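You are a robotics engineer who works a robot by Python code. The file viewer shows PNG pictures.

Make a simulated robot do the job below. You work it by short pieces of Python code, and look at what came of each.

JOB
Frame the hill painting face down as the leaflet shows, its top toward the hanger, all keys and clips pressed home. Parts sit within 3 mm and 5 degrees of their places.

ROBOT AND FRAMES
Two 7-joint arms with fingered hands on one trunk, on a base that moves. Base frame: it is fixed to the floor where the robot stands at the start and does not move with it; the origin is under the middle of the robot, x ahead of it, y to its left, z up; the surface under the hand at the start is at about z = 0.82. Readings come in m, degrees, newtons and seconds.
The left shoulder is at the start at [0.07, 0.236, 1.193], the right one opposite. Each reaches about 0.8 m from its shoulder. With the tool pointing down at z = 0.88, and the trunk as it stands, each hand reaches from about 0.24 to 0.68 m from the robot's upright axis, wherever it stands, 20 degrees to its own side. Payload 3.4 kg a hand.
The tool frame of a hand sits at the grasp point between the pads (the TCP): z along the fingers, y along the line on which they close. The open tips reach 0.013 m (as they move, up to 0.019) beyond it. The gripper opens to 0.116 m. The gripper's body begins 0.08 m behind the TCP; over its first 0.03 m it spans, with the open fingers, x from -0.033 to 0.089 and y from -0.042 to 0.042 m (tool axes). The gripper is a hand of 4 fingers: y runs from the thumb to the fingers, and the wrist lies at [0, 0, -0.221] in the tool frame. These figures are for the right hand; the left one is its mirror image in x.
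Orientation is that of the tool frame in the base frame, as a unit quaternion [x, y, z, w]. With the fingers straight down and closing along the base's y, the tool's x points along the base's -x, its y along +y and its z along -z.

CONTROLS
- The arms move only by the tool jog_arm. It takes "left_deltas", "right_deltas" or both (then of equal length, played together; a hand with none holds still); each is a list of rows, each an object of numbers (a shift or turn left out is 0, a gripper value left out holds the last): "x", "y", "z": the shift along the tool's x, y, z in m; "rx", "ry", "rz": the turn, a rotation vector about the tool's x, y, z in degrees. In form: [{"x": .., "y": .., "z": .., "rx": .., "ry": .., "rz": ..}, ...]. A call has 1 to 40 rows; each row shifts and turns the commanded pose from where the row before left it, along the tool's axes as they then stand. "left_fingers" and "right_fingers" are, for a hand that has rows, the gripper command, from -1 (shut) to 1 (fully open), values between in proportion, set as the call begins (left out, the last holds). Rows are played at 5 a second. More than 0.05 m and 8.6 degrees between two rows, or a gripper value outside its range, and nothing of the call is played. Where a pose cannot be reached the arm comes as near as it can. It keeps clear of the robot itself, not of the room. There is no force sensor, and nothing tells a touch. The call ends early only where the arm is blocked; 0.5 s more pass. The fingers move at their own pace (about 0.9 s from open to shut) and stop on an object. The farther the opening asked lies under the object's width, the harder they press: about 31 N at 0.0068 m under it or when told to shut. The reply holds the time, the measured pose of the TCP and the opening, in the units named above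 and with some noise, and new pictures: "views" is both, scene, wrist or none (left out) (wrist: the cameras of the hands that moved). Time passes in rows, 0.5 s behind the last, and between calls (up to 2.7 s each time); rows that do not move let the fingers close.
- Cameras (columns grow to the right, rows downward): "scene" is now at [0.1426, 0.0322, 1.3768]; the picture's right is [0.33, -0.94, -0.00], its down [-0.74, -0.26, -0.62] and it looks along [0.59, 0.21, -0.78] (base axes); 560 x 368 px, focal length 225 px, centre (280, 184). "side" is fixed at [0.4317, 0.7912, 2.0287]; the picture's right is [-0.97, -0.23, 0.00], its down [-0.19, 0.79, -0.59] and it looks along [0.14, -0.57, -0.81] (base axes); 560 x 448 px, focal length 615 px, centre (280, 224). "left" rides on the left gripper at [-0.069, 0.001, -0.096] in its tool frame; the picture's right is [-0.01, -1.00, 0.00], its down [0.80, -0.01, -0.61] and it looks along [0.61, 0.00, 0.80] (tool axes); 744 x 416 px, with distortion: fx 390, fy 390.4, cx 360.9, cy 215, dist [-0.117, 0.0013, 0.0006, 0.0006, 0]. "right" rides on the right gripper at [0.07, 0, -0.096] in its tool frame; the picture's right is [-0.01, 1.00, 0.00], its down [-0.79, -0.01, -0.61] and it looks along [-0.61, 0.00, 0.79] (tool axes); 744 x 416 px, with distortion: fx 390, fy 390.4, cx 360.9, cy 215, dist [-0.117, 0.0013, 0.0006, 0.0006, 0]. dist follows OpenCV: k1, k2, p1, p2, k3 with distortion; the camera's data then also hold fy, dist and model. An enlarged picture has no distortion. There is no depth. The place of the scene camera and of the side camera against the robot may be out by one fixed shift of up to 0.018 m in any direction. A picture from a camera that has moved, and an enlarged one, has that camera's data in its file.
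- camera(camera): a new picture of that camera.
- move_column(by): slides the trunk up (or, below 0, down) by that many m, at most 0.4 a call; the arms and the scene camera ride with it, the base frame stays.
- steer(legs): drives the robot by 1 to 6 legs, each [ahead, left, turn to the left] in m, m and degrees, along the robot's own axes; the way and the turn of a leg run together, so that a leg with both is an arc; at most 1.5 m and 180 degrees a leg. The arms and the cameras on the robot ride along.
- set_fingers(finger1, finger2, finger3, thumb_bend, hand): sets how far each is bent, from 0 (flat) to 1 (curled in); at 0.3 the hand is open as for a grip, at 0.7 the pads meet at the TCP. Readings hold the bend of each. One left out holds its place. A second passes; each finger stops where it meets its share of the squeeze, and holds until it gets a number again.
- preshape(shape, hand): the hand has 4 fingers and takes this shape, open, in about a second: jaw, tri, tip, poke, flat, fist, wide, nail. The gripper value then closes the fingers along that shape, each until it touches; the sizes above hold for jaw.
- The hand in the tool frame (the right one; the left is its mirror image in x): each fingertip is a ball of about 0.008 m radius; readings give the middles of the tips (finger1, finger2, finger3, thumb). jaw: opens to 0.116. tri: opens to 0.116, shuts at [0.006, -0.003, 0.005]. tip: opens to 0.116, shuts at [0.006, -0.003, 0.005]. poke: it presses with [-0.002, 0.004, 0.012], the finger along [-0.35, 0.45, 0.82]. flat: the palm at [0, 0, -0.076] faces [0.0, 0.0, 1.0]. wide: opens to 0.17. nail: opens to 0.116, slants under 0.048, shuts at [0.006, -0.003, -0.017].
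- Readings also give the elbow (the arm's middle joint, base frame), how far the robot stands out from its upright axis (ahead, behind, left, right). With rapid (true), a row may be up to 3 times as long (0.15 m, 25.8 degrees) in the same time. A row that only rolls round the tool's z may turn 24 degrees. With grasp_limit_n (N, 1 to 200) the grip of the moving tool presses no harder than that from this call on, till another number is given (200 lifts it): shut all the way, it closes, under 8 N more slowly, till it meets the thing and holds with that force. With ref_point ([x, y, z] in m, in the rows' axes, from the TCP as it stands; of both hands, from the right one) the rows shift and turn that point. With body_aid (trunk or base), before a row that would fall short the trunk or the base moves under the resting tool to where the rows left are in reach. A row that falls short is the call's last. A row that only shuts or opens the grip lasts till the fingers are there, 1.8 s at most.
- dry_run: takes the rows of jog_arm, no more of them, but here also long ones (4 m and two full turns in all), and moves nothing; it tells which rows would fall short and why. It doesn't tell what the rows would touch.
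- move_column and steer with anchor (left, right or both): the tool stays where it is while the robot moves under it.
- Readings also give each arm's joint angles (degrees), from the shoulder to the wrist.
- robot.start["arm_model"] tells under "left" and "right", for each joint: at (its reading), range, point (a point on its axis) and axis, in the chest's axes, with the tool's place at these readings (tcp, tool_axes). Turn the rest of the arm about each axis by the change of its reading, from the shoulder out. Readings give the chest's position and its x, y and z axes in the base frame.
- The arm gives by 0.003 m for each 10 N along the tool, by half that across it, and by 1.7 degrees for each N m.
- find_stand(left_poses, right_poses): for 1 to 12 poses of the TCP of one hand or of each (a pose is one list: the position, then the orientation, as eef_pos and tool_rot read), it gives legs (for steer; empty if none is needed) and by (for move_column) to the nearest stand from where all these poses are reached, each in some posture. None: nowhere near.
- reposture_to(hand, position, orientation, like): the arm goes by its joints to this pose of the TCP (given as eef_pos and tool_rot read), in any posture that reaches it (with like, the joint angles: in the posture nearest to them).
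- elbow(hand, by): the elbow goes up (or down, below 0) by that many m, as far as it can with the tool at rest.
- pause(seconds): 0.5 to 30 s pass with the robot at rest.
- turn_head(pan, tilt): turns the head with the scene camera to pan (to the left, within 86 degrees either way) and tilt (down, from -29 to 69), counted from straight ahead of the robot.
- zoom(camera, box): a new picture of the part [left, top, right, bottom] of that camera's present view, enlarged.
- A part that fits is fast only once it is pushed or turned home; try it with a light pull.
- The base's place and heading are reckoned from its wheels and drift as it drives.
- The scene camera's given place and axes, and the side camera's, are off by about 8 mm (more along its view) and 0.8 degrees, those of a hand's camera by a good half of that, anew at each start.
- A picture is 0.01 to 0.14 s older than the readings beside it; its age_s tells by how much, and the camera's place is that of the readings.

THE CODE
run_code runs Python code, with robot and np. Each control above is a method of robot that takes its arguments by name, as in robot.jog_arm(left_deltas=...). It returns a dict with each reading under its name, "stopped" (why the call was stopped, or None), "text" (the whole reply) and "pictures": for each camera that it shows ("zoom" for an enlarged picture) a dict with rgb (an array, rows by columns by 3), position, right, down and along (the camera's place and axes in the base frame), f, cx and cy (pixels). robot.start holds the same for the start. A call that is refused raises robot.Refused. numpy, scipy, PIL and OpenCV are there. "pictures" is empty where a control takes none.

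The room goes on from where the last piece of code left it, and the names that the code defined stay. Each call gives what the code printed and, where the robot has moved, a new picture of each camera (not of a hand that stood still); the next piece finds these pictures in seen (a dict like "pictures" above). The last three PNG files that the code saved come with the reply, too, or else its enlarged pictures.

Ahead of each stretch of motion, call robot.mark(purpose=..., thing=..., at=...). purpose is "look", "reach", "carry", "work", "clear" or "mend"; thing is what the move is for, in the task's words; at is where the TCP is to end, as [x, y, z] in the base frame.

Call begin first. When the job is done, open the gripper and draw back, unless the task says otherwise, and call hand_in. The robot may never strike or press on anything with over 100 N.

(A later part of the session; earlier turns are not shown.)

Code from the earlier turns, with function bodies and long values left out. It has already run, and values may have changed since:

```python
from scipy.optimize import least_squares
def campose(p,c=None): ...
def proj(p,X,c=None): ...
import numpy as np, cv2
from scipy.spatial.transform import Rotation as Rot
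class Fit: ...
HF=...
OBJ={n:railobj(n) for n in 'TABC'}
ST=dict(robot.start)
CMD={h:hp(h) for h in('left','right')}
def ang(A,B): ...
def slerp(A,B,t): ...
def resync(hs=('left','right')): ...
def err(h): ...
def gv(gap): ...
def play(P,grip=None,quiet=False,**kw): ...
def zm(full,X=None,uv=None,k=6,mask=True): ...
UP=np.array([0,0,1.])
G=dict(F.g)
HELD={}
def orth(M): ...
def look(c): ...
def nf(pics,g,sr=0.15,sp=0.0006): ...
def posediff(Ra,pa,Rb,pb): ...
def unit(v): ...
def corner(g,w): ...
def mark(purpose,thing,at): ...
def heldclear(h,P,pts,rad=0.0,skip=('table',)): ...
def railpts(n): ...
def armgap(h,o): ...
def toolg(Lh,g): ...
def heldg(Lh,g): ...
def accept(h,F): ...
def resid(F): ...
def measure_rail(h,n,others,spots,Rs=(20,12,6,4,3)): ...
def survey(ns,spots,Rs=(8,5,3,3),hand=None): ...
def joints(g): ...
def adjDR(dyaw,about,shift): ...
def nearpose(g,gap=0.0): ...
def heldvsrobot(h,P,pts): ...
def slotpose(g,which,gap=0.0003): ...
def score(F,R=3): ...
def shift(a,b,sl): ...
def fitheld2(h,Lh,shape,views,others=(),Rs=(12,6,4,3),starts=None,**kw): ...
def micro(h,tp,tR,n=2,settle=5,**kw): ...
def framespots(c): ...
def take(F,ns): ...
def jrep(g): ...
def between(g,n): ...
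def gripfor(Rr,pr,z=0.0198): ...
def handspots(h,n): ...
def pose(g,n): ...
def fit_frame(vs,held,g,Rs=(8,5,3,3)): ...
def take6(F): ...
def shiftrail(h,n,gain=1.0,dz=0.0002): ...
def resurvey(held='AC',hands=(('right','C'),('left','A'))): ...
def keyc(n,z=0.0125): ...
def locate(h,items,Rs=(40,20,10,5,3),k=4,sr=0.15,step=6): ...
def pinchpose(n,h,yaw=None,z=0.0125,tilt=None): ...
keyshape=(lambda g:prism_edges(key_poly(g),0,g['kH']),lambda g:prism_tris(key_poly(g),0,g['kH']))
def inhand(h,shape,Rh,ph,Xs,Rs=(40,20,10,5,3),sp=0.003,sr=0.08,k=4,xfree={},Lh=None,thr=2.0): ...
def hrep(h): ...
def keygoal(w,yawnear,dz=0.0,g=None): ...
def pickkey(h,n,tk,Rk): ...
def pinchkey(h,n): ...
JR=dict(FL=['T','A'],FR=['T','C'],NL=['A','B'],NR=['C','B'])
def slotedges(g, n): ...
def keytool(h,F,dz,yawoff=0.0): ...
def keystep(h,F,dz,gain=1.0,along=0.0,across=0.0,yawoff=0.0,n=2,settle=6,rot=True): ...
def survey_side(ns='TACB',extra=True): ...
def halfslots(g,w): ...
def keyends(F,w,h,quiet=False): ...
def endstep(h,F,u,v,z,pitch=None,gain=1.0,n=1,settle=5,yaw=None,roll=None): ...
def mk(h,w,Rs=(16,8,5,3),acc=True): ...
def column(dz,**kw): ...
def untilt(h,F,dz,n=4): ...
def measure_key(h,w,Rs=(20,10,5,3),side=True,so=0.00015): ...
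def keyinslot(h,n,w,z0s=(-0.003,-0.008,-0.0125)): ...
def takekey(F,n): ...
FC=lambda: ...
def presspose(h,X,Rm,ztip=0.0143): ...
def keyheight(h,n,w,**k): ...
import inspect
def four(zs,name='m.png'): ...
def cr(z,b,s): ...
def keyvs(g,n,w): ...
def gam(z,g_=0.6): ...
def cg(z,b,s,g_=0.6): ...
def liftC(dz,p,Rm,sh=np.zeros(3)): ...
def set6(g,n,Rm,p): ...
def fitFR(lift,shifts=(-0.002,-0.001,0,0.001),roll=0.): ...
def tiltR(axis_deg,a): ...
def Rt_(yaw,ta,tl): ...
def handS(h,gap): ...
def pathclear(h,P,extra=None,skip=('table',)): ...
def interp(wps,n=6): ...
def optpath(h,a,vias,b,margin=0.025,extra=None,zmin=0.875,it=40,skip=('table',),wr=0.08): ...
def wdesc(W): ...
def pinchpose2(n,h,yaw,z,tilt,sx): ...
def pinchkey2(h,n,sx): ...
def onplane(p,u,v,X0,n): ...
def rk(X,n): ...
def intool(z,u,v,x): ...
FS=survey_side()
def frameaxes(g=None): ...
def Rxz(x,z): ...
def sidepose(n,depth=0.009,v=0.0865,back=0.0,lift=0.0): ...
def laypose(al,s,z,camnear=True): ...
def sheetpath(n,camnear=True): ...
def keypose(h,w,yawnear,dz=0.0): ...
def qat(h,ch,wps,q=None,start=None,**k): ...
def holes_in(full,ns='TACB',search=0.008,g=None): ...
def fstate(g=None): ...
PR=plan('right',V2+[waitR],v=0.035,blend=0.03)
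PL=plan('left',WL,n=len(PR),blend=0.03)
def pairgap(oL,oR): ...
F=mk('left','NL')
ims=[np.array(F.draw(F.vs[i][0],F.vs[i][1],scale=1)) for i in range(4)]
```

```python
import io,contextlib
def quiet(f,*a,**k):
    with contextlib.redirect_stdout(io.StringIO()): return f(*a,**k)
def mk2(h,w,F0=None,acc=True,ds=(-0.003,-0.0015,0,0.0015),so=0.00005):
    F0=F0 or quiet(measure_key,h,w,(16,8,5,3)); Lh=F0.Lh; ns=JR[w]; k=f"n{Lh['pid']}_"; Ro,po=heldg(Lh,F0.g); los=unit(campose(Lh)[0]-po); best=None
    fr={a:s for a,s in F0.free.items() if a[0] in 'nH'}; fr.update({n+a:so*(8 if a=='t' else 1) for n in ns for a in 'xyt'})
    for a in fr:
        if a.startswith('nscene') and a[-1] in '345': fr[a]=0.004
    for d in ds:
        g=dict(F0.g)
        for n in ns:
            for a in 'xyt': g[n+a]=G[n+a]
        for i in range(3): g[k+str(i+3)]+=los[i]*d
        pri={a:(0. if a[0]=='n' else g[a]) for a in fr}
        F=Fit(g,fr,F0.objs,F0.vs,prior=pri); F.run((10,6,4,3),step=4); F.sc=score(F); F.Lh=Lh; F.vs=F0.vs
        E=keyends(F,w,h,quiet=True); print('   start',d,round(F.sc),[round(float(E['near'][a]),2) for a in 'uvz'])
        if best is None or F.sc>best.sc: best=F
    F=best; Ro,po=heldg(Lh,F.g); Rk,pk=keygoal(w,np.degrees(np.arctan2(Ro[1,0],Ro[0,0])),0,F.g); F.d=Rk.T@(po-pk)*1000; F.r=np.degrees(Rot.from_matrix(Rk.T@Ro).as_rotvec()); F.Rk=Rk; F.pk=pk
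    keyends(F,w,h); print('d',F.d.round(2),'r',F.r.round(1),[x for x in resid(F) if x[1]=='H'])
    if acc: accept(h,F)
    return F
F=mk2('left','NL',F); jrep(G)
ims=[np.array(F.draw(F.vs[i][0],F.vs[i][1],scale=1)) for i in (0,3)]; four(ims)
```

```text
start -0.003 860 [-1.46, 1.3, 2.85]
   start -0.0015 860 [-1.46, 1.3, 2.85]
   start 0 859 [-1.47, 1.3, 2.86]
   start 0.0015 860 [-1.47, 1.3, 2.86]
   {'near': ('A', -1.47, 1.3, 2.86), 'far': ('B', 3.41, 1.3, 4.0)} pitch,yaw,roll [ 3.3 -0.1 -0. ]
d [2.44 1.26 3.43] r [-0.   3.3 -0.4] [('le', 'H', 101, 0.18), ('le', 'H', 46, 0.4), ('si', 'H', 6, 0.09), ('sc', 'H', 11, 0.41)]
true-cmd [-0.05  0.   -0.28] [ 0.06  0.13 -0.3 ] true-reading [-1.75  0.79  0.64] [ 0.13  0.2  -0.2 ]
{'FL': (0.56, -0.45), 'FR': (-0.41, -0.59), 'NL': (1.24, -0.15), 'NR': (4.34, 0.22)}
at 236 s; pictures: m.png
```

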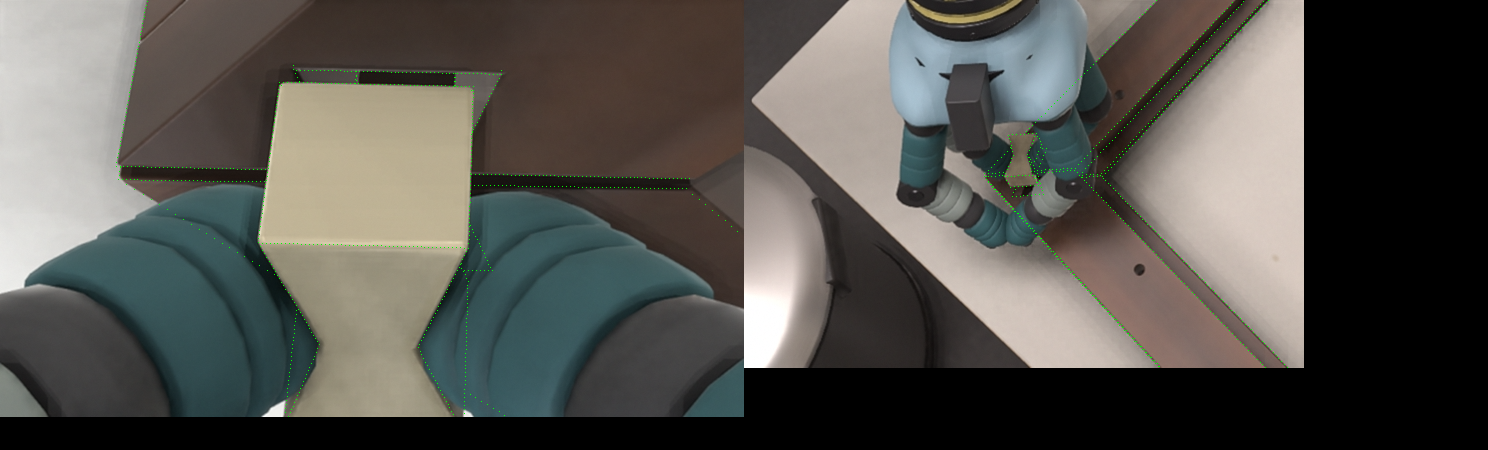

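```python
endstep('left',F,0.8,0,0.9,gain=0.9,n=1,settle=5)
F=mk2('left','NL',ds=(-0.0015,0.0015))
four([gam(F.vs[0][0]),F.vs[3][0]])
```

```text
step [-0.44 -2.31 -1.96] 0.0
   start -0.0015 873 [0.6, 0.48, 1.45]
   start 0.0015 875 [0.58, 0.47, 1.47]
   {'near': ('A', 0.58, 0.47, 1.47), 'far': ('B', 1.34, 0.5, 2.59)} pitch,yaw,roll [ 3.2 -0.1 -0.2]
d [0.38 0.45 2.03] r [-0.1  3.2 -0.3] [('le', 'H', 94, 0.13), ('le', 'H', 46, 0.36), ('si', 'H', 6, 0.04), ('sc', 'H', 12, 0.37)]
true-cmd [-0.32  0.18  0.51] [ 0.02 -0.08  0.07] true-reading [0.07 2.08 0.59] [ 0.15  0.12 -0.13]
at 238 s; pictures: scene, side, t.png, m.png
```

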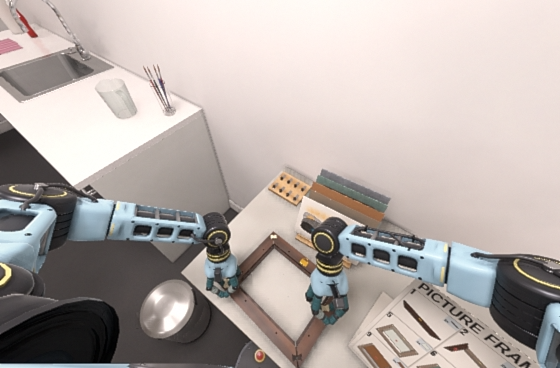

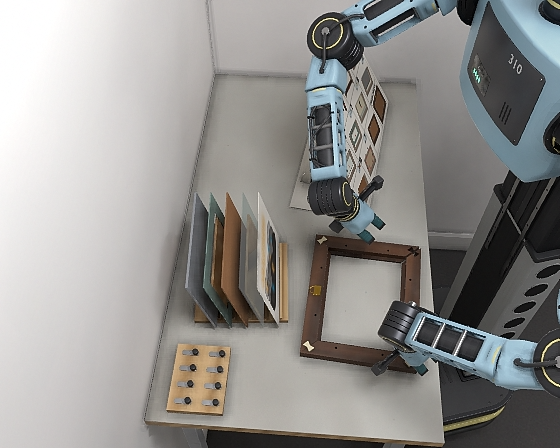

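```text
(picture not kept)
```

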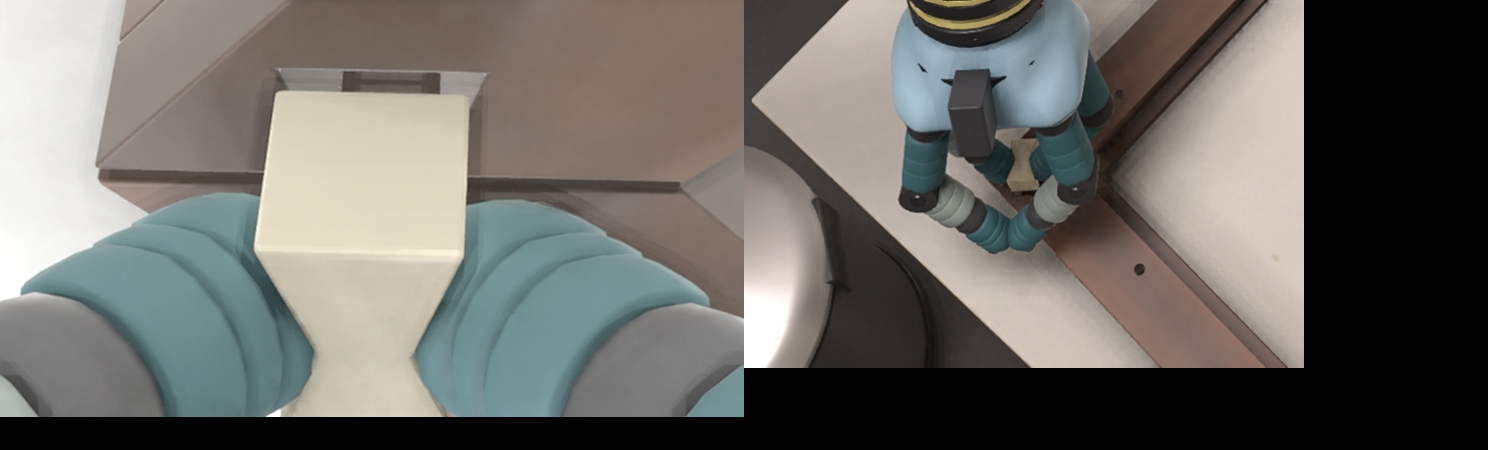

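```python
endstep('left',F,0.8,0,-1.6,pitch=0.8,gain=1.0,n=2,settle=5)
F=mk2('left','NL',ds=(-0.0015,0.0015),so=0.0002); print(err('left'))
four([gam(F.vs[0][0]),F.vs[3][0]])
```

```text
step [-0.39 -1.19 -4.17] 2.43
   start -0.0015 842 [1.76, -0.05, -0.82]
   start 0.0015 841 [1.79, -0.04, -0.85]
   {'near': ('A', 1.76, -0.05, -0.82), 'far': ('B', 0.31, 0.16, -0.38)} pitch,yaw,roll [ 1.3 -0.1  0.3]
d [-0.73  0.01 -0.6 ] r [ 0.3  1.3 -0.4] [('le', 'H', 93, 0.12), ('le', 'H', 45, 0.42), ('si', 'H', 14, 0.21), ('sc', 'H', 8, 0.8)]
true-cmd [-0.43 -0.37  1.11] [-0.47  0.12  0.08] true-reading [-1.36  1.71  0.52] [ 0.12  0.06 -0.01]
(array([ 1.3605, -1.7139, -0.5212]), array([-0.1155, -0.0586,  0.0089]))
at 240 s; pictures: scene, side, t.png, m.png
```

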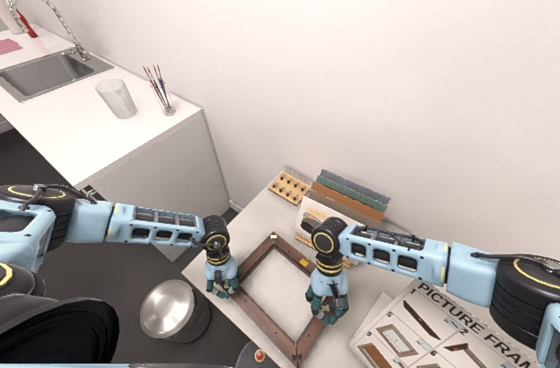

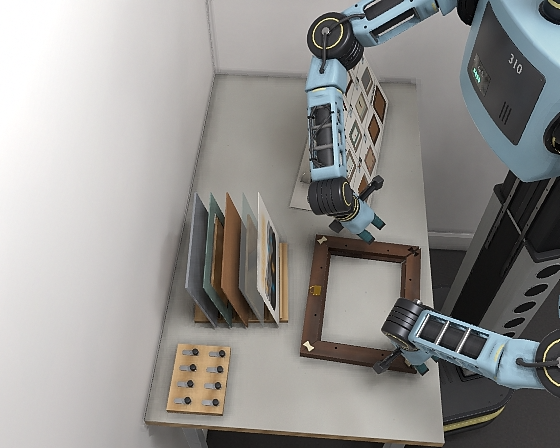

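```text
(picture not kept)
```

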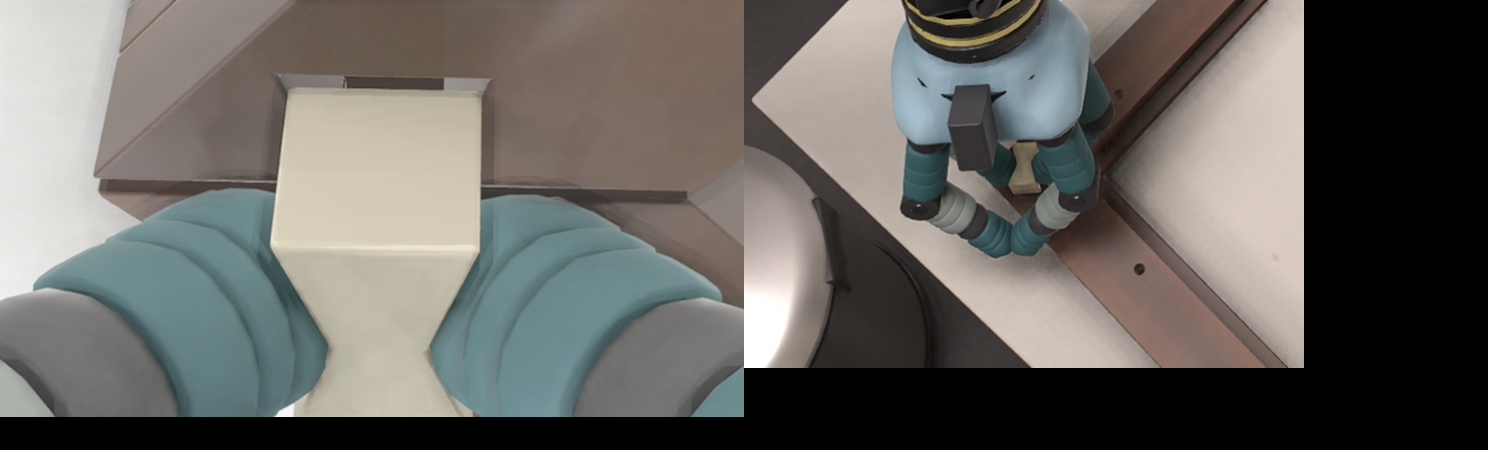

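```python
endstep('left',F,0.9,0,-1.0,gain=1.0,n=1,settle=4)
F=mk2('left','NL',ds=(-0.0015,0.0015),so=0.0002); print(err('left'))
four([gam(F.vs[0][0]),F.vs[3][0]])
```

```text
step [ 0.52  0.69 -0.18] 0.0
   start -0.0015 843 [1.92, -0.05, -0.92]
   start 0.0015 842 [1.85, -0.08, -0.84]
   {'near': ('A', 1.92, -0.05, -0.92), 'far': ('B', 0.18, 0.08, -0.61)} pitch,yaw,roll [0.9 0.1 0.6]
d [-0.87 -0.02 -0.76] r [ 0.6  0.9 -0.2] [('le', 'H', 93, 0.11), ('le', 'H', 46, 0.35), ('si', 'H', 13, 0.39), ('sc', 'H', 8, 1.26)]
true-cmd [-0.64 -0.7   0.07] [-0.09 -0.02  0.05] true-reading [-1.37  1.6   0.31] [0.02 0.04 0.04]
(array([ 1.3733, -1.5992, -0.312 ]), array([-0.0241, -0.0436, -0.0424]))
at 241 s; pictures: scene, side, t.png, m.png
```

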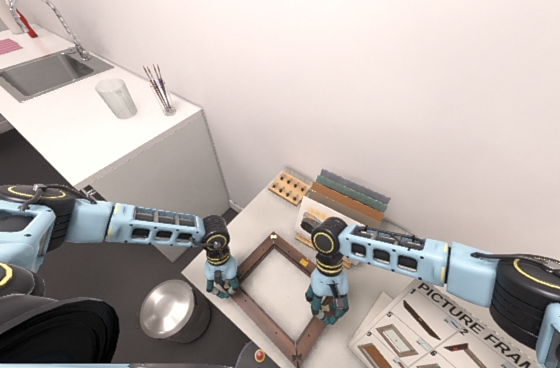

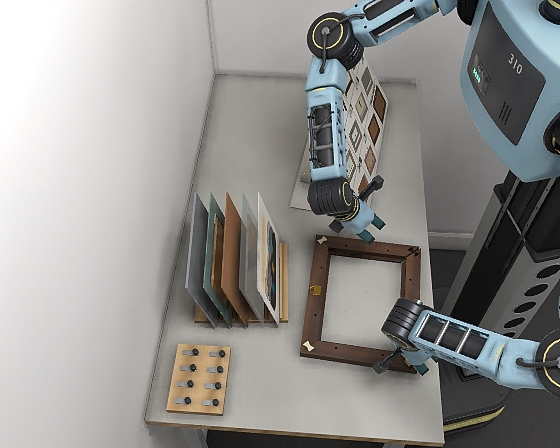

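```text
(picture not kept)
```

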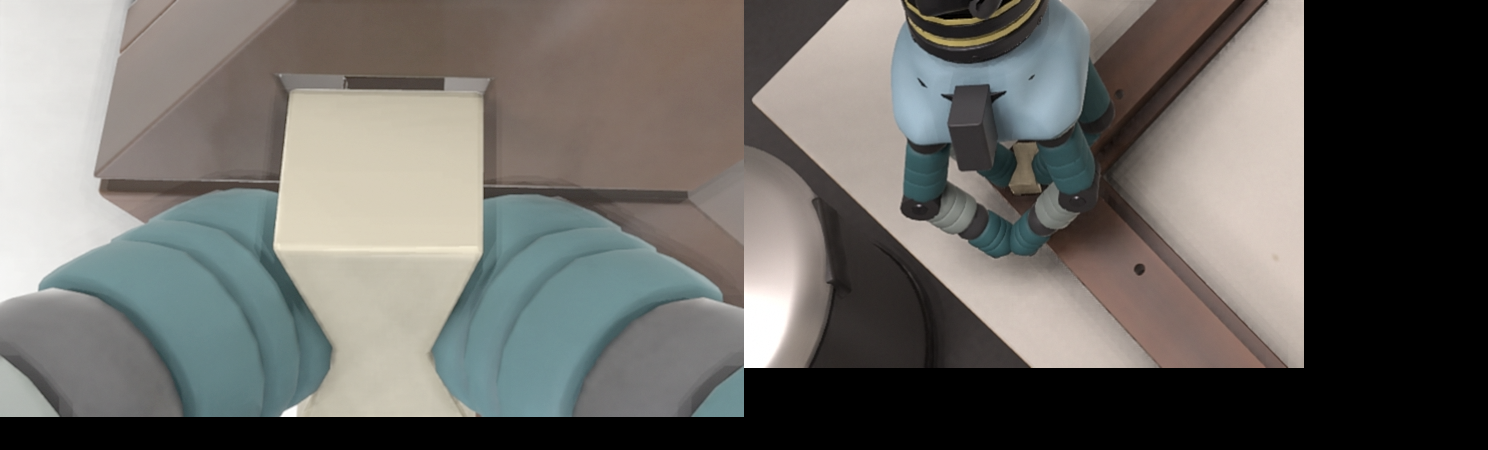

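```python
p,Rm=CMD['left']
play({'left':[(p,Rm),(p+[-0.0005,-0.0005,0.001],Rm),(p+[-0.0008,-0.0008,0.002],Rm),(p+[-0.001,-0.001,0.005],Rm)]+[(p+[-0.001,-0.001,0.006],Rm)]*2},{'left':gv(0.012)})
four([gam(zm(look('left'),corner(G,'NL'),k=4)),zm(look('scene'),corner(G,'NL'))])
```

```text
left t 242.8 p [0.2907 0.2047 0.8652] err mm [ 0.8 -2.7 -2. ] deg [ 0.54  0.07 -0.17] gap 0.0115 q [42.0, 57.6, -95.0, 103.8, -110.2, 60.8, -18.1] elb [0.129 0.371 1.262] chest [ 0.1736 -0.1101  1.3924]
at 243 s; pictures: scene, left, side, t.png, m.png
```

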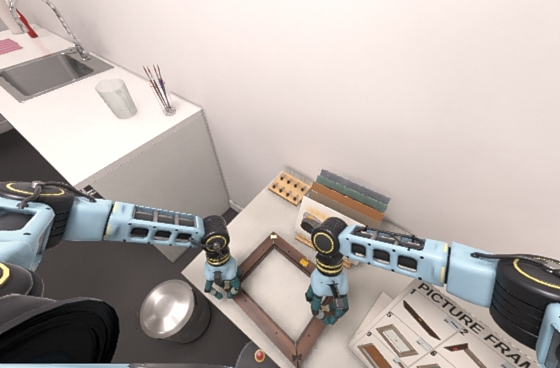

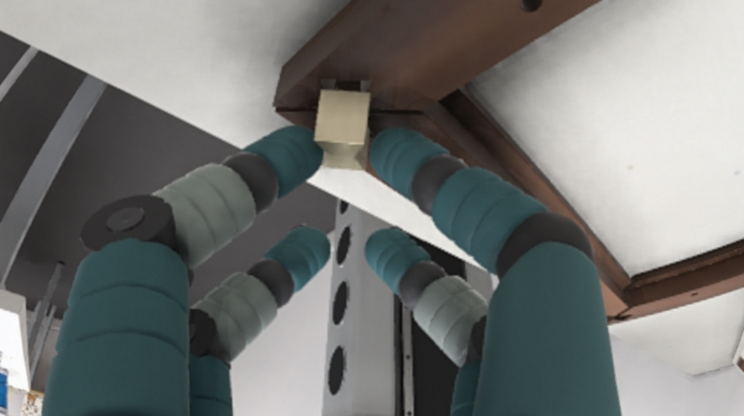

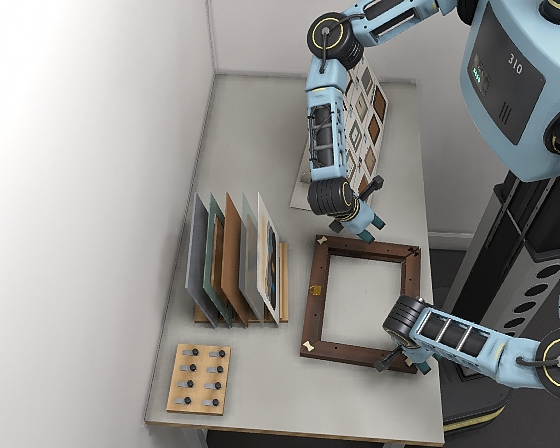

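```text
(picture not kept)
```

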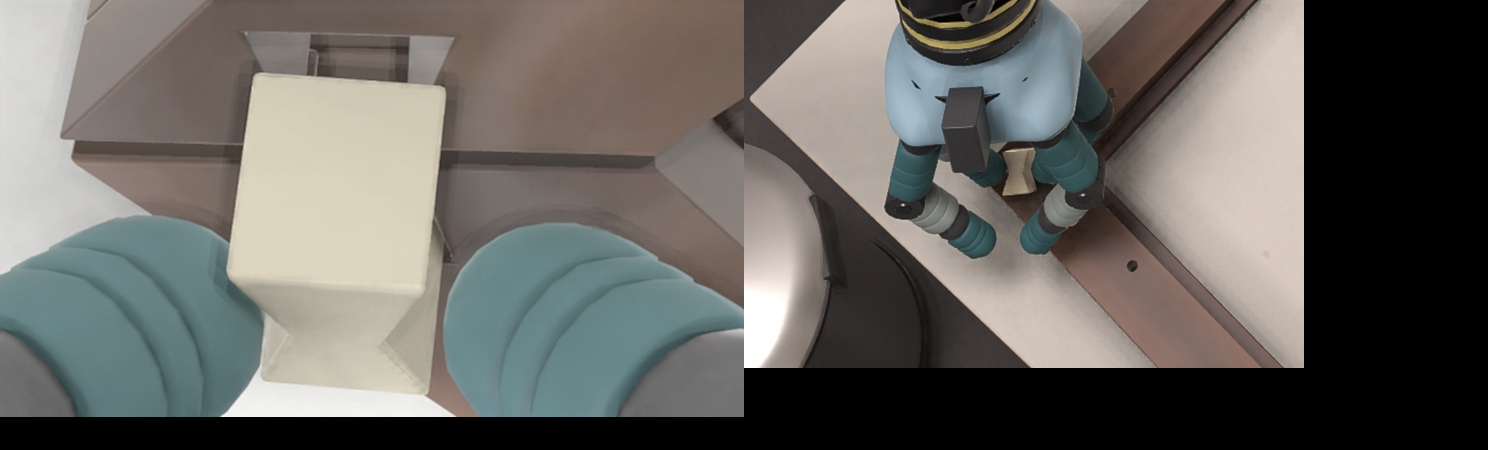

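```python
def survey2(ns='TACB',cams=('side','scene'),show=True):
    """rail poses from the holes (side camera fixed, scene camera free to shift)"""
    obs=[]
    for c in cams:
        full=look(c)
        for k,o in holes_in(full,search=0.010).items():
            if o['q']>0.55 and 0.75<o['r']<1.25: obs.append((c,k,o['Y']))
    def f(x):
        g=dict(G)
        for i,n in enumerate('TACB'):
            g[n+'x']+=x[3*i]; g[n+'y']+=x[3*i+1]; g[n+'t']+=x[3*i+2]
        r=[]; c0=FC()
        for c,k,Y in obs:
            if c=='scene': d=Y-c0; Y=Y+[x[12]-x[14]*d[1]+x[15]*d[0],x[13]+x[14]*d[0]+x[15]*d[1],0]
            r+=list((HF[k](g)-Y)[:2]/0.0002)
        r+=list(x[:12]/np.tile([0.004,0.004,0.02],4))+list(x[12:]/[0.02,0.02,0.01,0.005]); return np.array(r),g
    s=least_squares(lambda x:f(x)[0],np.zeros(16),loss='soft_l1',x_scale=1e-3); r,g=f(s.x)
    if show: print([c[:2]+k for c,k,_ in obs],'rms mm',round(np.sqrt(np.mean(r[:2*len(obs)]**2))*0.2,2),'moved',(s.x[:12]*np.tile([1000,1000,57.3],4)).round(2))
    for n in ns:
        for a in 'xyt': G[n+a]=g[n+a]
    if show: fstate()
    return obs
ob=survey2()
Lh=look('left'); c=corner(G,'NL'); S=look('scene'); D=look('side'); ns=['A','B']
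vs=[(zm(Lh,c+[0,0,0.004],k=3.5),ns),(zm(Lh,c,k=1.5),ns),(zm(S,c),ns),(zm(D,c),ns)]
g=dict(G); xf=nf([v[0] for v in vs],g,0.3,0.003); F0=Fit(g,xf,OBJ,vs); F0.run((25,12,6,3)); print(resid(F0))
four([v[0] for v in vs])
```

```text
['siT1', 'siT2', 'siA2', 'siC1', 'siC2', 'siB1', 'scT1', 'scA2', 'scC2', 'scB1', 'scB2'] rms mm 0.06 moved [ 0.03  0.63 -0.05 -0.21  0.16  0.01 -0.16 -0.1  -0.12  0.04 -0.36 -0.06]
angles T,A,C,B 5.36 4.43 5.31 4.86
{'FL': (0.53, 0.15), 'FR': (0.33, -0.0), 'NL': (1.37, 0.48), 'NR': (3.97, 0.59)}
   A ends off (along T, inward) [[0.0, 0.2], [3.9, 0.2]]
   C ends off (along T, inward) [[-0.0, 0.3], [-0.2, 0.3]]
   B ends off (along T, inward) [[2.5, 1.0], [2.5, 3.6]]
[('le', 'A', 47, 0.6), ('le', 'B', 36, 1.98), ('le', 'A', 37, 1.06), ('le', 'B', 70, 1.07), ('sc', 'A', 89, 0.25), ('sc', 'B', 66, 0.18), ('si', 'A', 82, 0.83), ('si', 'B', 19, 0.74)]
at 243 s; pictures: t.png, m.png
```

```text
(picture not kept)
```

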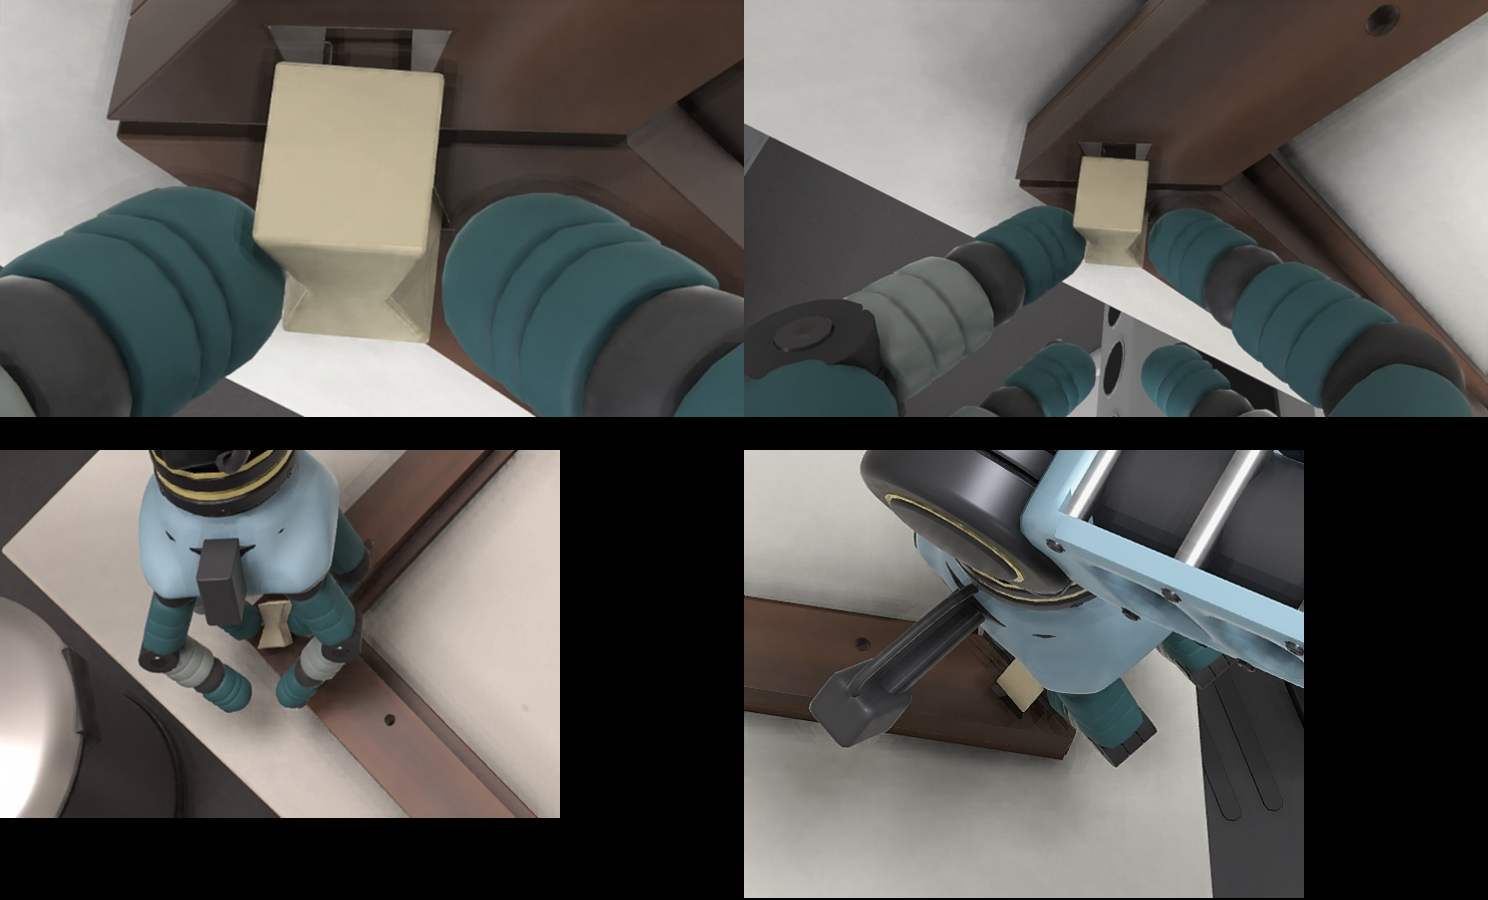

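```python
z0=vs[0][0]; z1=vs[1][0]; zs_=vs[2][0]
def pj(z,X,cam6=None):
    o,Rm=campose(z)
    if cam6 is not None: Rm=Rot.from_rotvec(cam6[:3]).as_matrix()@Rm; o=o+cam6[3:]
    Y=(np.atleast_2d(X)-o)@Rm; return np.c_[z['cx']+z['f']*Y[:,0]/Y[:,2],z['cy']+z['f']*Y[:,1]/Y[:,2]]
print(pj(z0,c),proj(z0,c))
hs={n:(cc,ax) for n,cc,ax in halfslots(G,'NL')}; cA,aA=hs['A']; cB,aB=hs['B']; m=np.cross(UP,aA)
if (cA+m*0.01-FC())@(cA-FC())<(cA-FC())@(cA-FC()): m=-m     # m points to the outer corner (picture's left)
RP=[(z0,cA+aA*G['c']+m*G['b'],(268,26)),(z0,cA+aA*G['c']-m*G['b'],(452,31)),(z0,cA+m*G['s'],(107,120)),(z0,cB+m*G['s'],(116,138)),(z0,cB-m*(0.032*2**.5-G['s']),(626,148)),(z1,HF['A2'](G),(637,20)),(z0,cB+aB*G['c']-m*G['b'],(452,228))]
s=least_squares(lambda x:np.r_[np.concatenate([pj(z,X,x)[0]-uv for z,X,uv in RP]),x[:3]/0.004,x[3:]/0.004],np.zeros(6),x_scale=1e-3); cam6=s.x; print(s.fun.round(1),cam6.round(4))
kc,kb,ka,kH=G['kc'],G['kb'],G['ka'],G['kH']; Rk0=np.stack([aA,np.cross(UP,aA),UP],1); sg=np.sign(m@Rk0[:,1])
KP=[([kc,sg*kb,0],(275,63)),([kc,-sg*kb,0],(444,73)),([kc,-sg*kb,kH],(422,252)),([kc,sg*kb,kH],(253,239)),([-kc,sg*kb,kH],(282,331)),([-kc,-sg*kb,kH],(432,343)),([0,sg*ka,kH],(307,292)),([0,-sg*ka,kH],(387,299))]
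s=least_squares(lambda x:np.concatenate([pj(z0,cA+x[3:]+Rk0@Rot.from_rotvec(x[:3]).as_matrix()@np.array(X),cam6)[0]-uv for X,uv in KP]),np.r_[0,-0.3,0,0,0,0],x_scale=1e-3); print(s.fun.round(1))
Rk=Rk0@Rot.from_rotvec(s.x[:3]).as_matrix(); pk=cA+s.x[3:]; print('rot',np.degrees(s.x[:3]).round(1),'pos',(Rk0.T@s.x[3:]*1000).round(2))
for X in([kc,kb,0],[kc,-kb,0],[-kc,kb,0],[-kc,-kb,0],[0,0,0.012]): print(X,(Rk0.T@(pk+Rk@X-cA)*1000).round(2))
dRc=Rot.from_rotvec(cam6[:3]).as_matrix(); o_=campose(z0)[0]; tT=o_+cam6[3:]+dRc@(Lh['tcp']-o_); RT=dRc@Lh['Rt']
print('true-cmd',posediff(CMD['left'][1],CMD['left'][0],RT,tT),'waist in tool',(RT.T@(pk+Rk@[0,0,0.0125]-tT)*1000).round(1),'key axes in tool',np.degrees(Rot.from_matrix(RT.T@Rk@np.diag([-1,1,-1])).as_rotvec()).round(1))
```

```text
[[375.2178 179.9404]] [[375.2178 179.9404]]
[  37.2   38.8  -54.9   45.4   98.7   -6.5   91.8  -16.4 -153.4    3.7   91.   -74.1  -75.6  -32.    27.4  -74.9   52.6   -6.5   11.    29.2] [ 0.1094 -0.2998  0.2103 -0.0261  0.044   0.1169]
[ 0.6 -0.7 -1.1  0.8  1.9  0.3 -2.3 -0.1  1.7  0.2 -2.   0.1  0.4  0.   0.9 -0.6]
rot [-11.4 -34.7  14. ] pos [45.95 16.36 95.29]
[0.01, 0.0069, 0] [52.73 25.77 98.9 ]
[0.01, -0.0069, 0] [ 55.05  12.63 102.42]
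[-0.01, 0.0069, 0] [36.84 20.08 88.16]
[-0.01, -0.0069, 0] [39.17  6.94 91.69]
[0, 0, 0.012] [ 38.94  17.71 104.94]
true-cmd (array([14.15, 40.72, 89.59]), array([  6.73, -17.16,  12.19])) waist in tool [-18.5   1.    9.9] key axes in tool [  5.7 -37.7  -0.6]
at 243 s; pictures: none, as the robot has not moved
```

```python
for z,X,uv in RP: print(pj(z,X)[0].round(),uv)
print(cA,cB,aA,aB,m)
```

```text
[242.  62.] (268, 26)
[430.  67.] (452, 31)
[ 84. 154.] (107, 120)
[ 93. 166.] (116, 138)
[606. 179.] (626, 148)
[ 2449. -1258.] (637, 20)
[432. 255.] (452, 228)
[0.3018 0.2222 0.8402] [0.3013 0.2208 0.8402] [0.6504 0.7596 0.    ] [-0.6447 -0.7644  0.    ] [-0.7596  0.6504  0.    ]
at 243 s; pictures: none, as the robot has not moved
```

```python
RP[5]=(z1,HF['A1'](G),(637,20))
s=least_squares(lambda x:np.r_[np.concatenate([pj(z,X,x)[0]-uv for z,X,uv in RP]),x[:3]/0.004,x[3:]/0.004],np.zeros(6),x_scale=1e-3); cam6=s.x; print(s.fun.round(1),cam6.round(4))
s=least_squares(lambda x:np.concatenate([pj(z0,cA+x[3:]+Rk0@Rot.from_rotvec(x[:3]).as_matrix()@np.array(X),cam6)[0]-uv for X,uv in KP]),np.r_[0,-0.3,0,0,0,0],x_scale=1e-3); print(s.fun.round(1))
Rk=Rk0@Rot.from_rotvec(s.x[:3]).as_matrix(); pk=cA+s.x[3:]; print('rot',np.degrees(s.x[:3]).round(1),'pos',(Rk0.T@s.x[3:]*1000).round(2))
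for X in([kc,kb,0],[kc,-kb,0],[-kc,kb,0],[-kc,-kb,0],[0,0,0.012]): print(X,(Rk0.T@(pk+Rk@X-cA)*1000).round(2))
dRc=Rot.from_rotvec(cam6[:3]).as_matrix(); o_=campose(z0)[0]; tT=o_+cam6[3:]+dRc@(Lh['tcp']-o_); RT=dRc@Lh['Rt']
print('true-cmd',posediff(CMD['left'][1],CMD['left'][0],RT,tT),'waist in tool',(RT.T@(pk+Rk@[0,0,0.0125]-tT)*1000).round(1),'key axes in tool',np.degrees(Rot.from_matrix(RT.T@Rk@np.diag([-1,1,-1])).as_rotvec()).round(1))
print(ST['left_fingertips'],(Rk0.T@(tT+RT@[-0.019,0,0.005]-cA)*1000).round(1))
```

```text
[-1.9  1.6  1.6  1.  -0.   2.3 -0.7 -3.4  0.9 -0.7 -0.4  0.7  0.4 -1.5  1.5 -1.  -0.  -0.6 -0.1  0.8] [ 0.006  -0.004  -0.0002 -0.0026 -0.0003  0.0032]
[ 0.6 -0.7 -1.1  0.8  1.9  0.3 -2.3 -0.1  1.7  0.2 -2.   0.1  0.4  0.   0.9 -0.6]
rot [ -4.2 -18.9   1.1] pos [-1.58 -0.26 -1.55]
[0.01, 0.0069, 0] [7.83 6.93 1.17]
[0.01, -0.0069, 0] [ 7.92 -6.83  2.21]
[-0.01, 0.0069, 0] [-11.09   6.31  -5.3 ]
[-0.01, -0.0069, 0] [-10.99  -7.45  -4.26]
[0, 0, 0.012] [-5.48  0.57  9.77]
true-cmd (array([-0.47, -0.82, -1.45]), array([ 0.82, -0.26,  0.06])) waist in tool [-18.5   1.    9.9] key axes in tool [  5.7 -37.7  -0.6]
[[-0.0193, 0.0143, 0.0051], [0.0194, 0.0138, 0.0046], [0.0194, -0.0137, 0.0051], [-0.0178, -0.014, 0.0052]] [-3.6 -0.5 14.7]
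at 243 s; pictures: none, as the robot has not moved
```

```python
CMD['left']=(tT,orth(RT)); p,Rm=CMD['left']
tp=p+Rm@[0.0006,0.0008,0.0034]
mark('mend','key',tp)
micro('left',tp,Rm,1,1)
Rh=Rm.T@Rk; ph=Rm.T@(pk-tp)
play({'left':[CMD['left']]},{'left':-1.},grasp_limit_n=8); print(ST['left_fingertips'])
# the pinch squares the key to the fingers
a=Rot.from_matrix(Rh@np.diag([-1,1,-1])).as_rotvec(); Rh2=Rot.from_rotvec([0,a[1],0]).as_matrix()@np.diag([-1,1,-1]); w_=ph+Rh@[0,0,0.0135]; ph2=np.array([-0.019,0,w_[2]])-Rh2@[0,0,0.0135]
F=inhand('left',keyshape,Rh2,ph2,[[0,0,0.008]],sr=0.12); print(resid(F)); hrep('left'); print(HELD['left'][1]+HELD['left'][0]@[0,0,0.013])
F=mk2('left','NL',ds=(-0.0015,0.0015),so=0.0004)
four([np.array(F.draw(F.vs[i][0],F.vs[i][1],scale=1)) for i in (0,3)]+[gam(F.vs[0][0]),F.vs[2][0]])
```

```text
step [-1.74 -0.69 -3.01] 0.0
left t 244.7 p [0.2893 0.2058 0.8626] err mm [ 1.6 -0.1 -0.2] deg [-0.27  0.33 -0.23] gap 0.0021 q [41.7, 57.5, -95.1, 103.5, -110.4, 60.4, -18.3] elb [0.131 0.373 1.264] chest [ 0.1737 -0.1101  1.3924]
[[-0.0194, 0.0095, 0.0059], [0.0189, 0.0055, 0.0041], [0.0187, -0.0062, 0.0041], [-0.0176, -0.0095, 0.0052]]
[('le', 'H', 112, 0.32)]
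held p [-27.2   -1.92  15.24] rot [  7.17 -38.5   -0.86]
[-0.0191 -0.0005  0.0052]
   start -0.0015 898 [1.33, -0.27, 2.84]
   start 0.0015 897 [1.33, -0.27, 2.83]
   {'near': ('A', 1.33, -0.27, 2.84), 'far': ('B', 1.91, -0.39, -3.96)} pitch,yaw,roll [-19.9   2.4  -5.5]
d [ 0.29 -0.37 -0.56] r [ -5.4 -19.9   1.1] [('le', 'H', 94, 0.27), ('le', 'H', 41, 0.49), ('si', 'H', 14, 0.4), ('sc', 'H', 4, 0.52)]
true-cmd [-0.14  1.17  0.47] [-0.17  0.12  0.03] true-reading [-1.74  1.27  0.62] [ 0.1  -0.21  0.26]
at 245 s; pictures: scene, left, side, t.png, m.png
```

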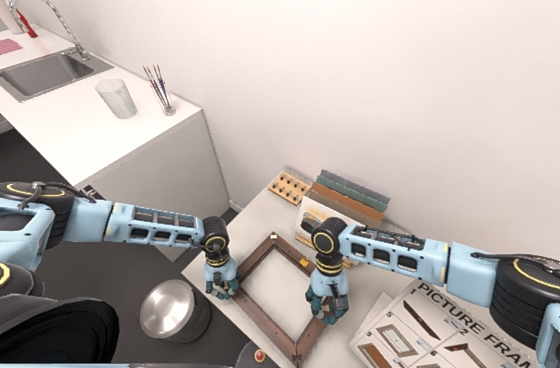

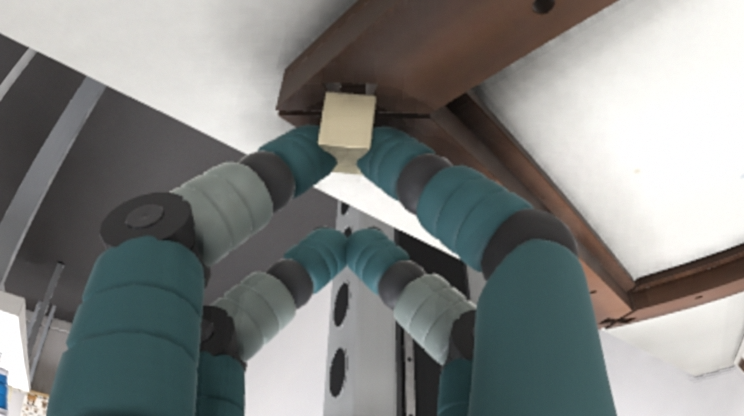

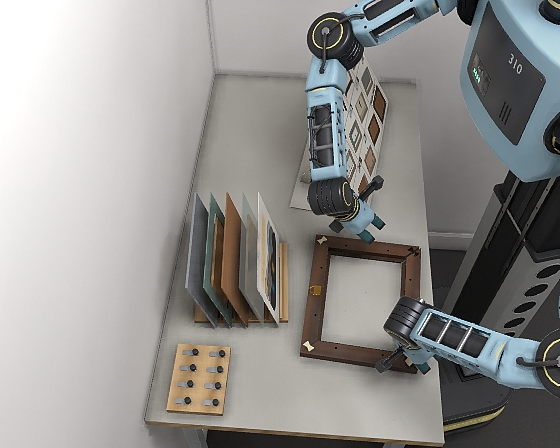

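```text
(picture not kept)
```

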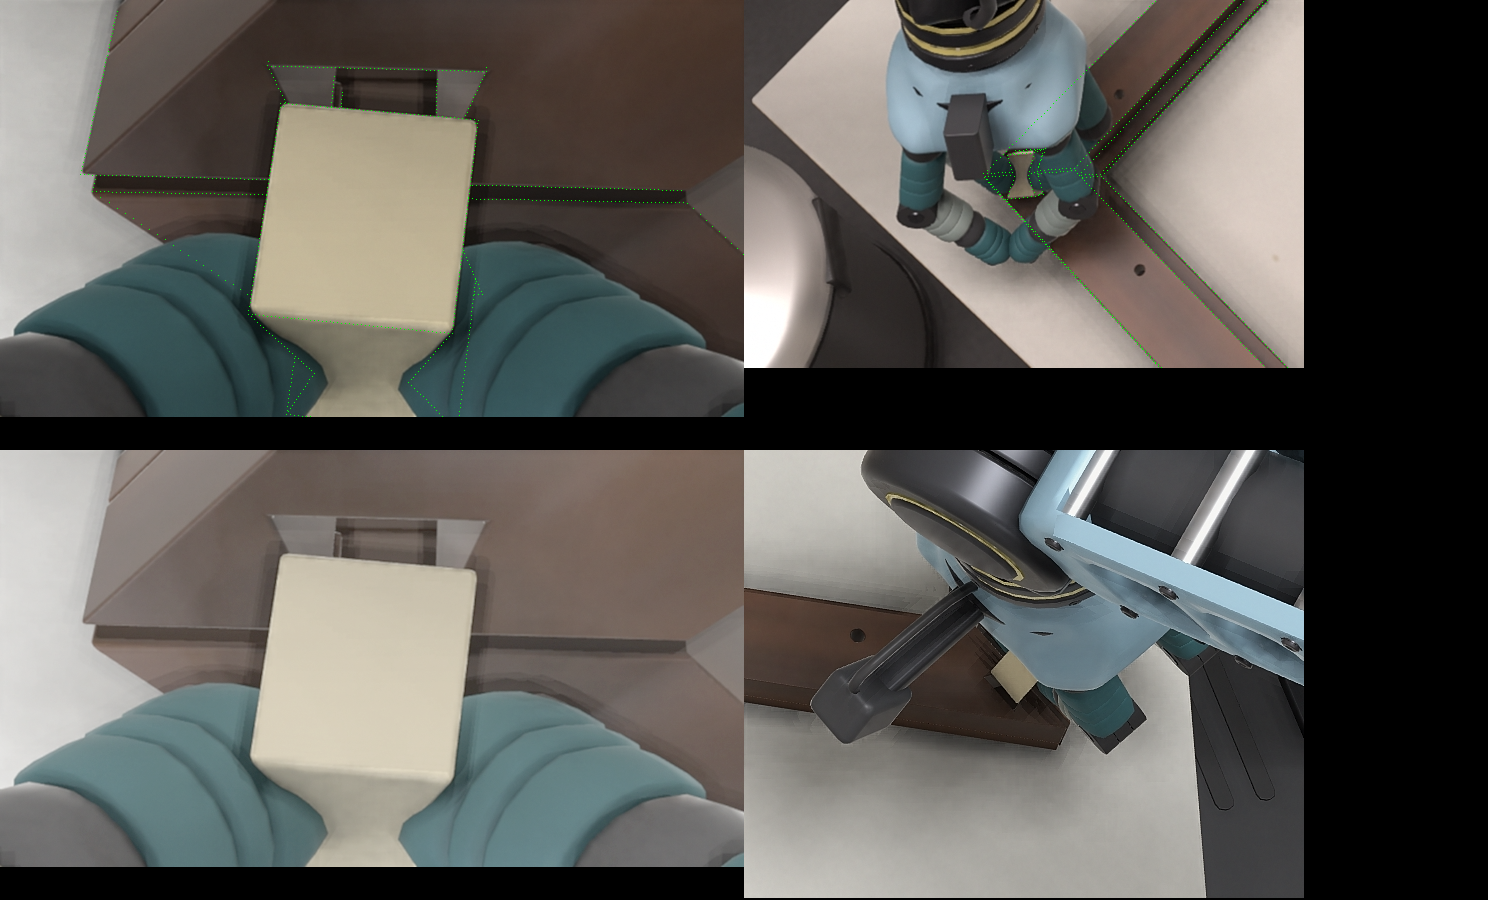

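```python
def keyto(h,F,along,across,z,pitch,n=3,settle=5,gain=1.0):
    """key's foot centre to (along toward the camera, across, z) mm of the joint's middle, pitched near end down"""
    Ro,po=heldg(F.Lh,F.g); sn=1 if (F.Lh['position']-po)@Ro[:,0]>0 else -1
    Rg=F.Rk@Rot.from_euler('y',sn*pitch,degrees=True).as_matrix(); pg=F.pk+F.Rk@np.array([sn*along,sn*across,z])/1000; pg=po+(pg-po)*[gain,gain,1]
    p,Rm=CMD[h]; P=[]
    for t in np.linspace(0,1,n+1)[1:]:
        dR=slerp(Ro,Rg,t)@Ro.T; P.append((po+(pg-po)*t+dR@(p-po),dR@Rm))
    play({h:P+[P[-1]]*settle},quiet=True); print('step',((pg-po)*1000).round(2),round(ang(Ro,Rg),1))
keyto('left',F,0.0,0,-0.5,-7,n=5)
F=mk2('left','NL',ds=(-0.0015,0.0015),so=0.0006); print(err('left')); jrep(G)
four([np.array(F.draw(F.vs[i][0],F.vs[i][1],scale=1)) for i in (0,3)]+[gam(F.vs[0][0]),F.vs[2][0]])
```

```text
step [-0.47  0.02  0.06] 14.1
   start -0.0015 767 [0.72, -0.29, -0.43]
   start 0.0015 768 [0.72, -0.29, -0.43]
   {'near': ('A', 0.72, -0.29, -0.43), 'far': ('B', 1.1, -0.14, -2.23)} pitch,yaw,roll [-5.2 -1.3  1.5]
d [ 0.19 -0.26 -1.33] r [ 1.5 -5.2 -1.5] [('le', 'H', 94, 0.1), ('le', 'H', 41, 0.37), ('sc', 'H', 8, 0.21)]
true-cmd [ 1.26  1.09 -0.53] [-0.58  0.86 -0.12] true-reading [-0.14  1.05  1.11] [-0.32  0.54  0.04]
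(array([ 0.1427, -1.0494, -1.1085]), array([ 0.3194, -0.5389, -0.0377]))
{'FL': (0.53, 0.15), 'FR': (0.33, -0.0), 'NL': (1.37, 0.48), 'NR': (3.97, 0.59)}
at 247 s; pictures: scene, left, side, t.png, m.png
```

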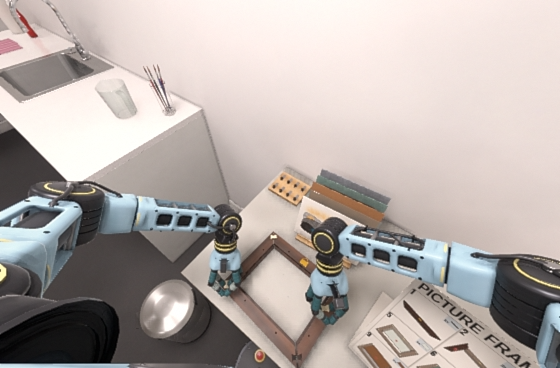

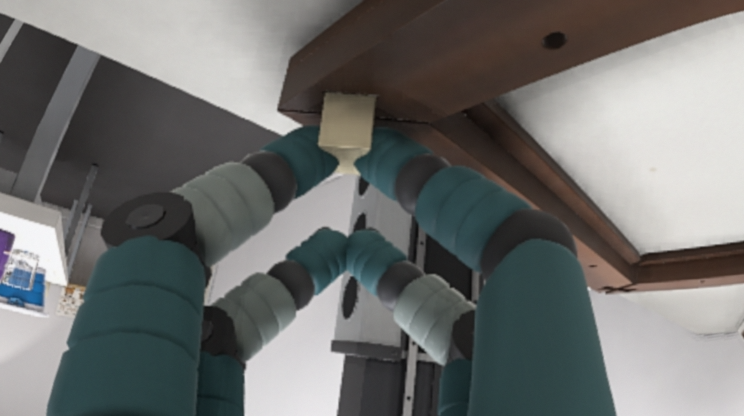

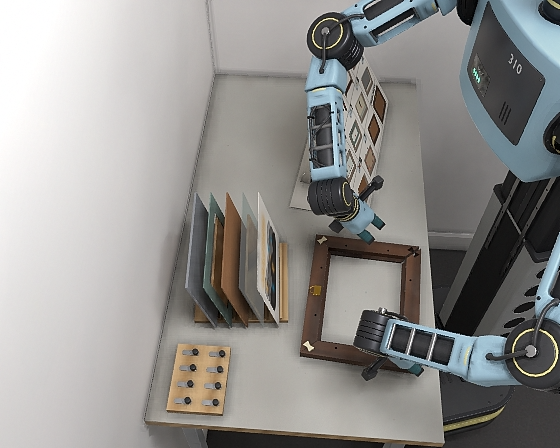

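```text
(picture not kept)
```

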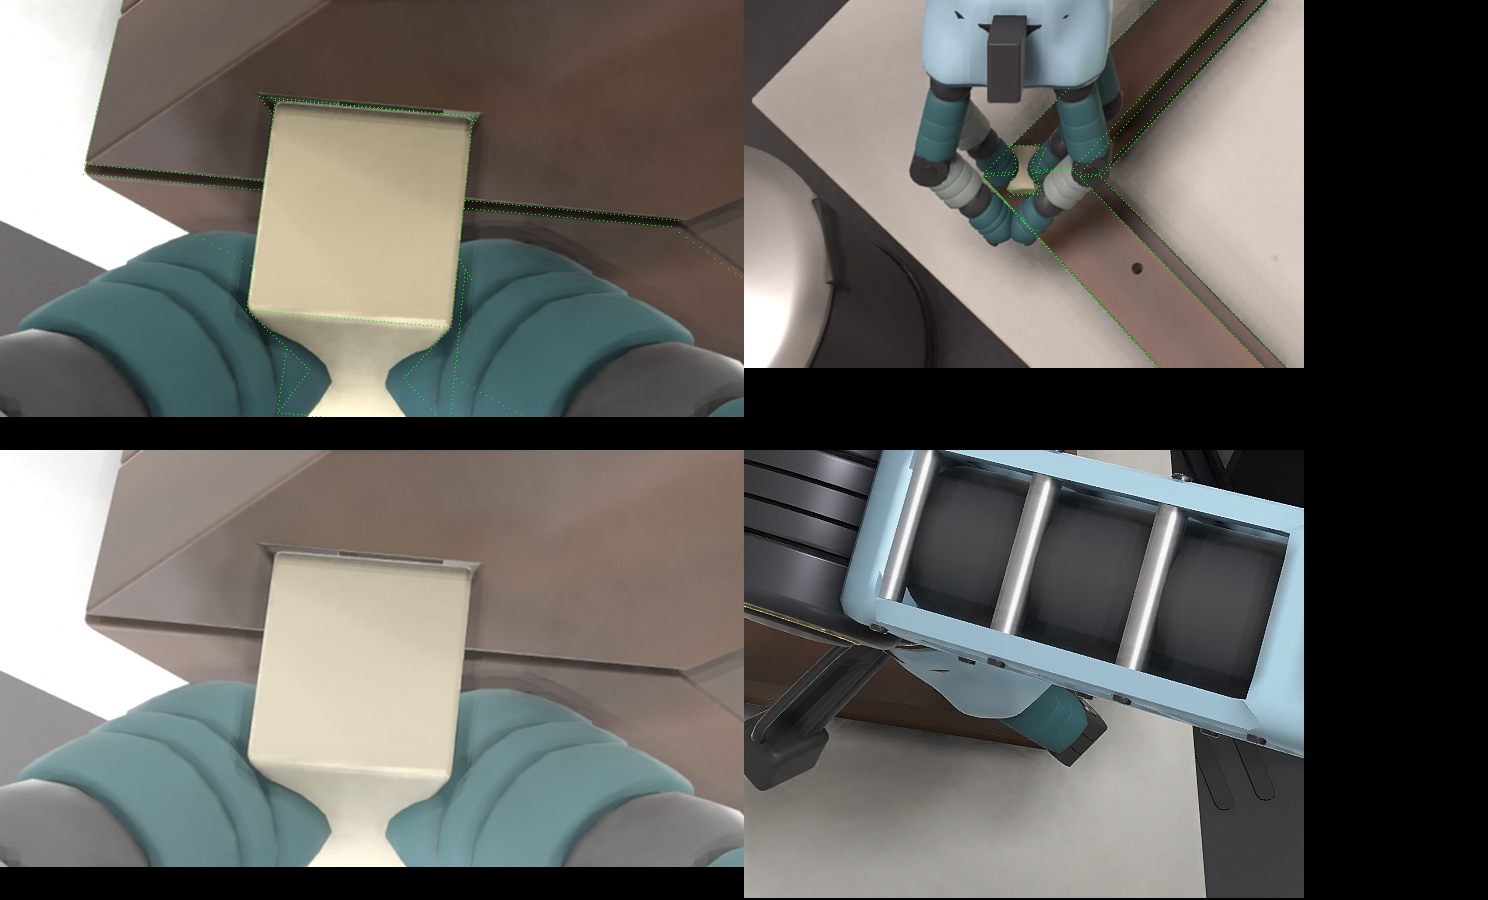

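```python
keyto('left',F,0.25,0,-2.5,0,n=3,settle=4)
F=mk2('left','NL',ds=(-0.0015,0.0015),so=0.0006); print(err('left'))
four([np.array(F.draw(F.vs[i][0],F.vs[i][1],scale=1)) for i in (0,3)]+[gam(F.vs[0][0]),F.vs[3][0]])
```

```text
step [-0.16  0.22 -1.17] 5.6
   start -0.0015 786 [0.57, -0.29, -2.79]
   start 0.0015 788 [2.08, 0.18, -2.84]
   {'near': ('A', 2.08, 0.18, -2.84), 'far': ('B', -0.29, -0.47, -3.09)} pitch,yaw,roll [-0.7  2.  -0.3]
d [-1.18 -0.19 -2.96] r [-0.2 -0.7  1.7] [('le', 'H', 70, 0.17), ('le', 'H', 27, 0.47), ('si', 'H', 11, 1.37), ('sc', 'H', 5, 1.93)]
true-cmd [-1.47 -1.7  -0.71] [ 0.73 -0.71  0.17] true-reading [-1.37  0.71  0.1 ] [ 0.26  0.04 -0.01]
(array([ 1.369 , -0.7104, -0.1026]), array([-0.2596, -0.0358,  0.0122]))
at 249 s; pictures: scene, left, side, t.png, m.png
```

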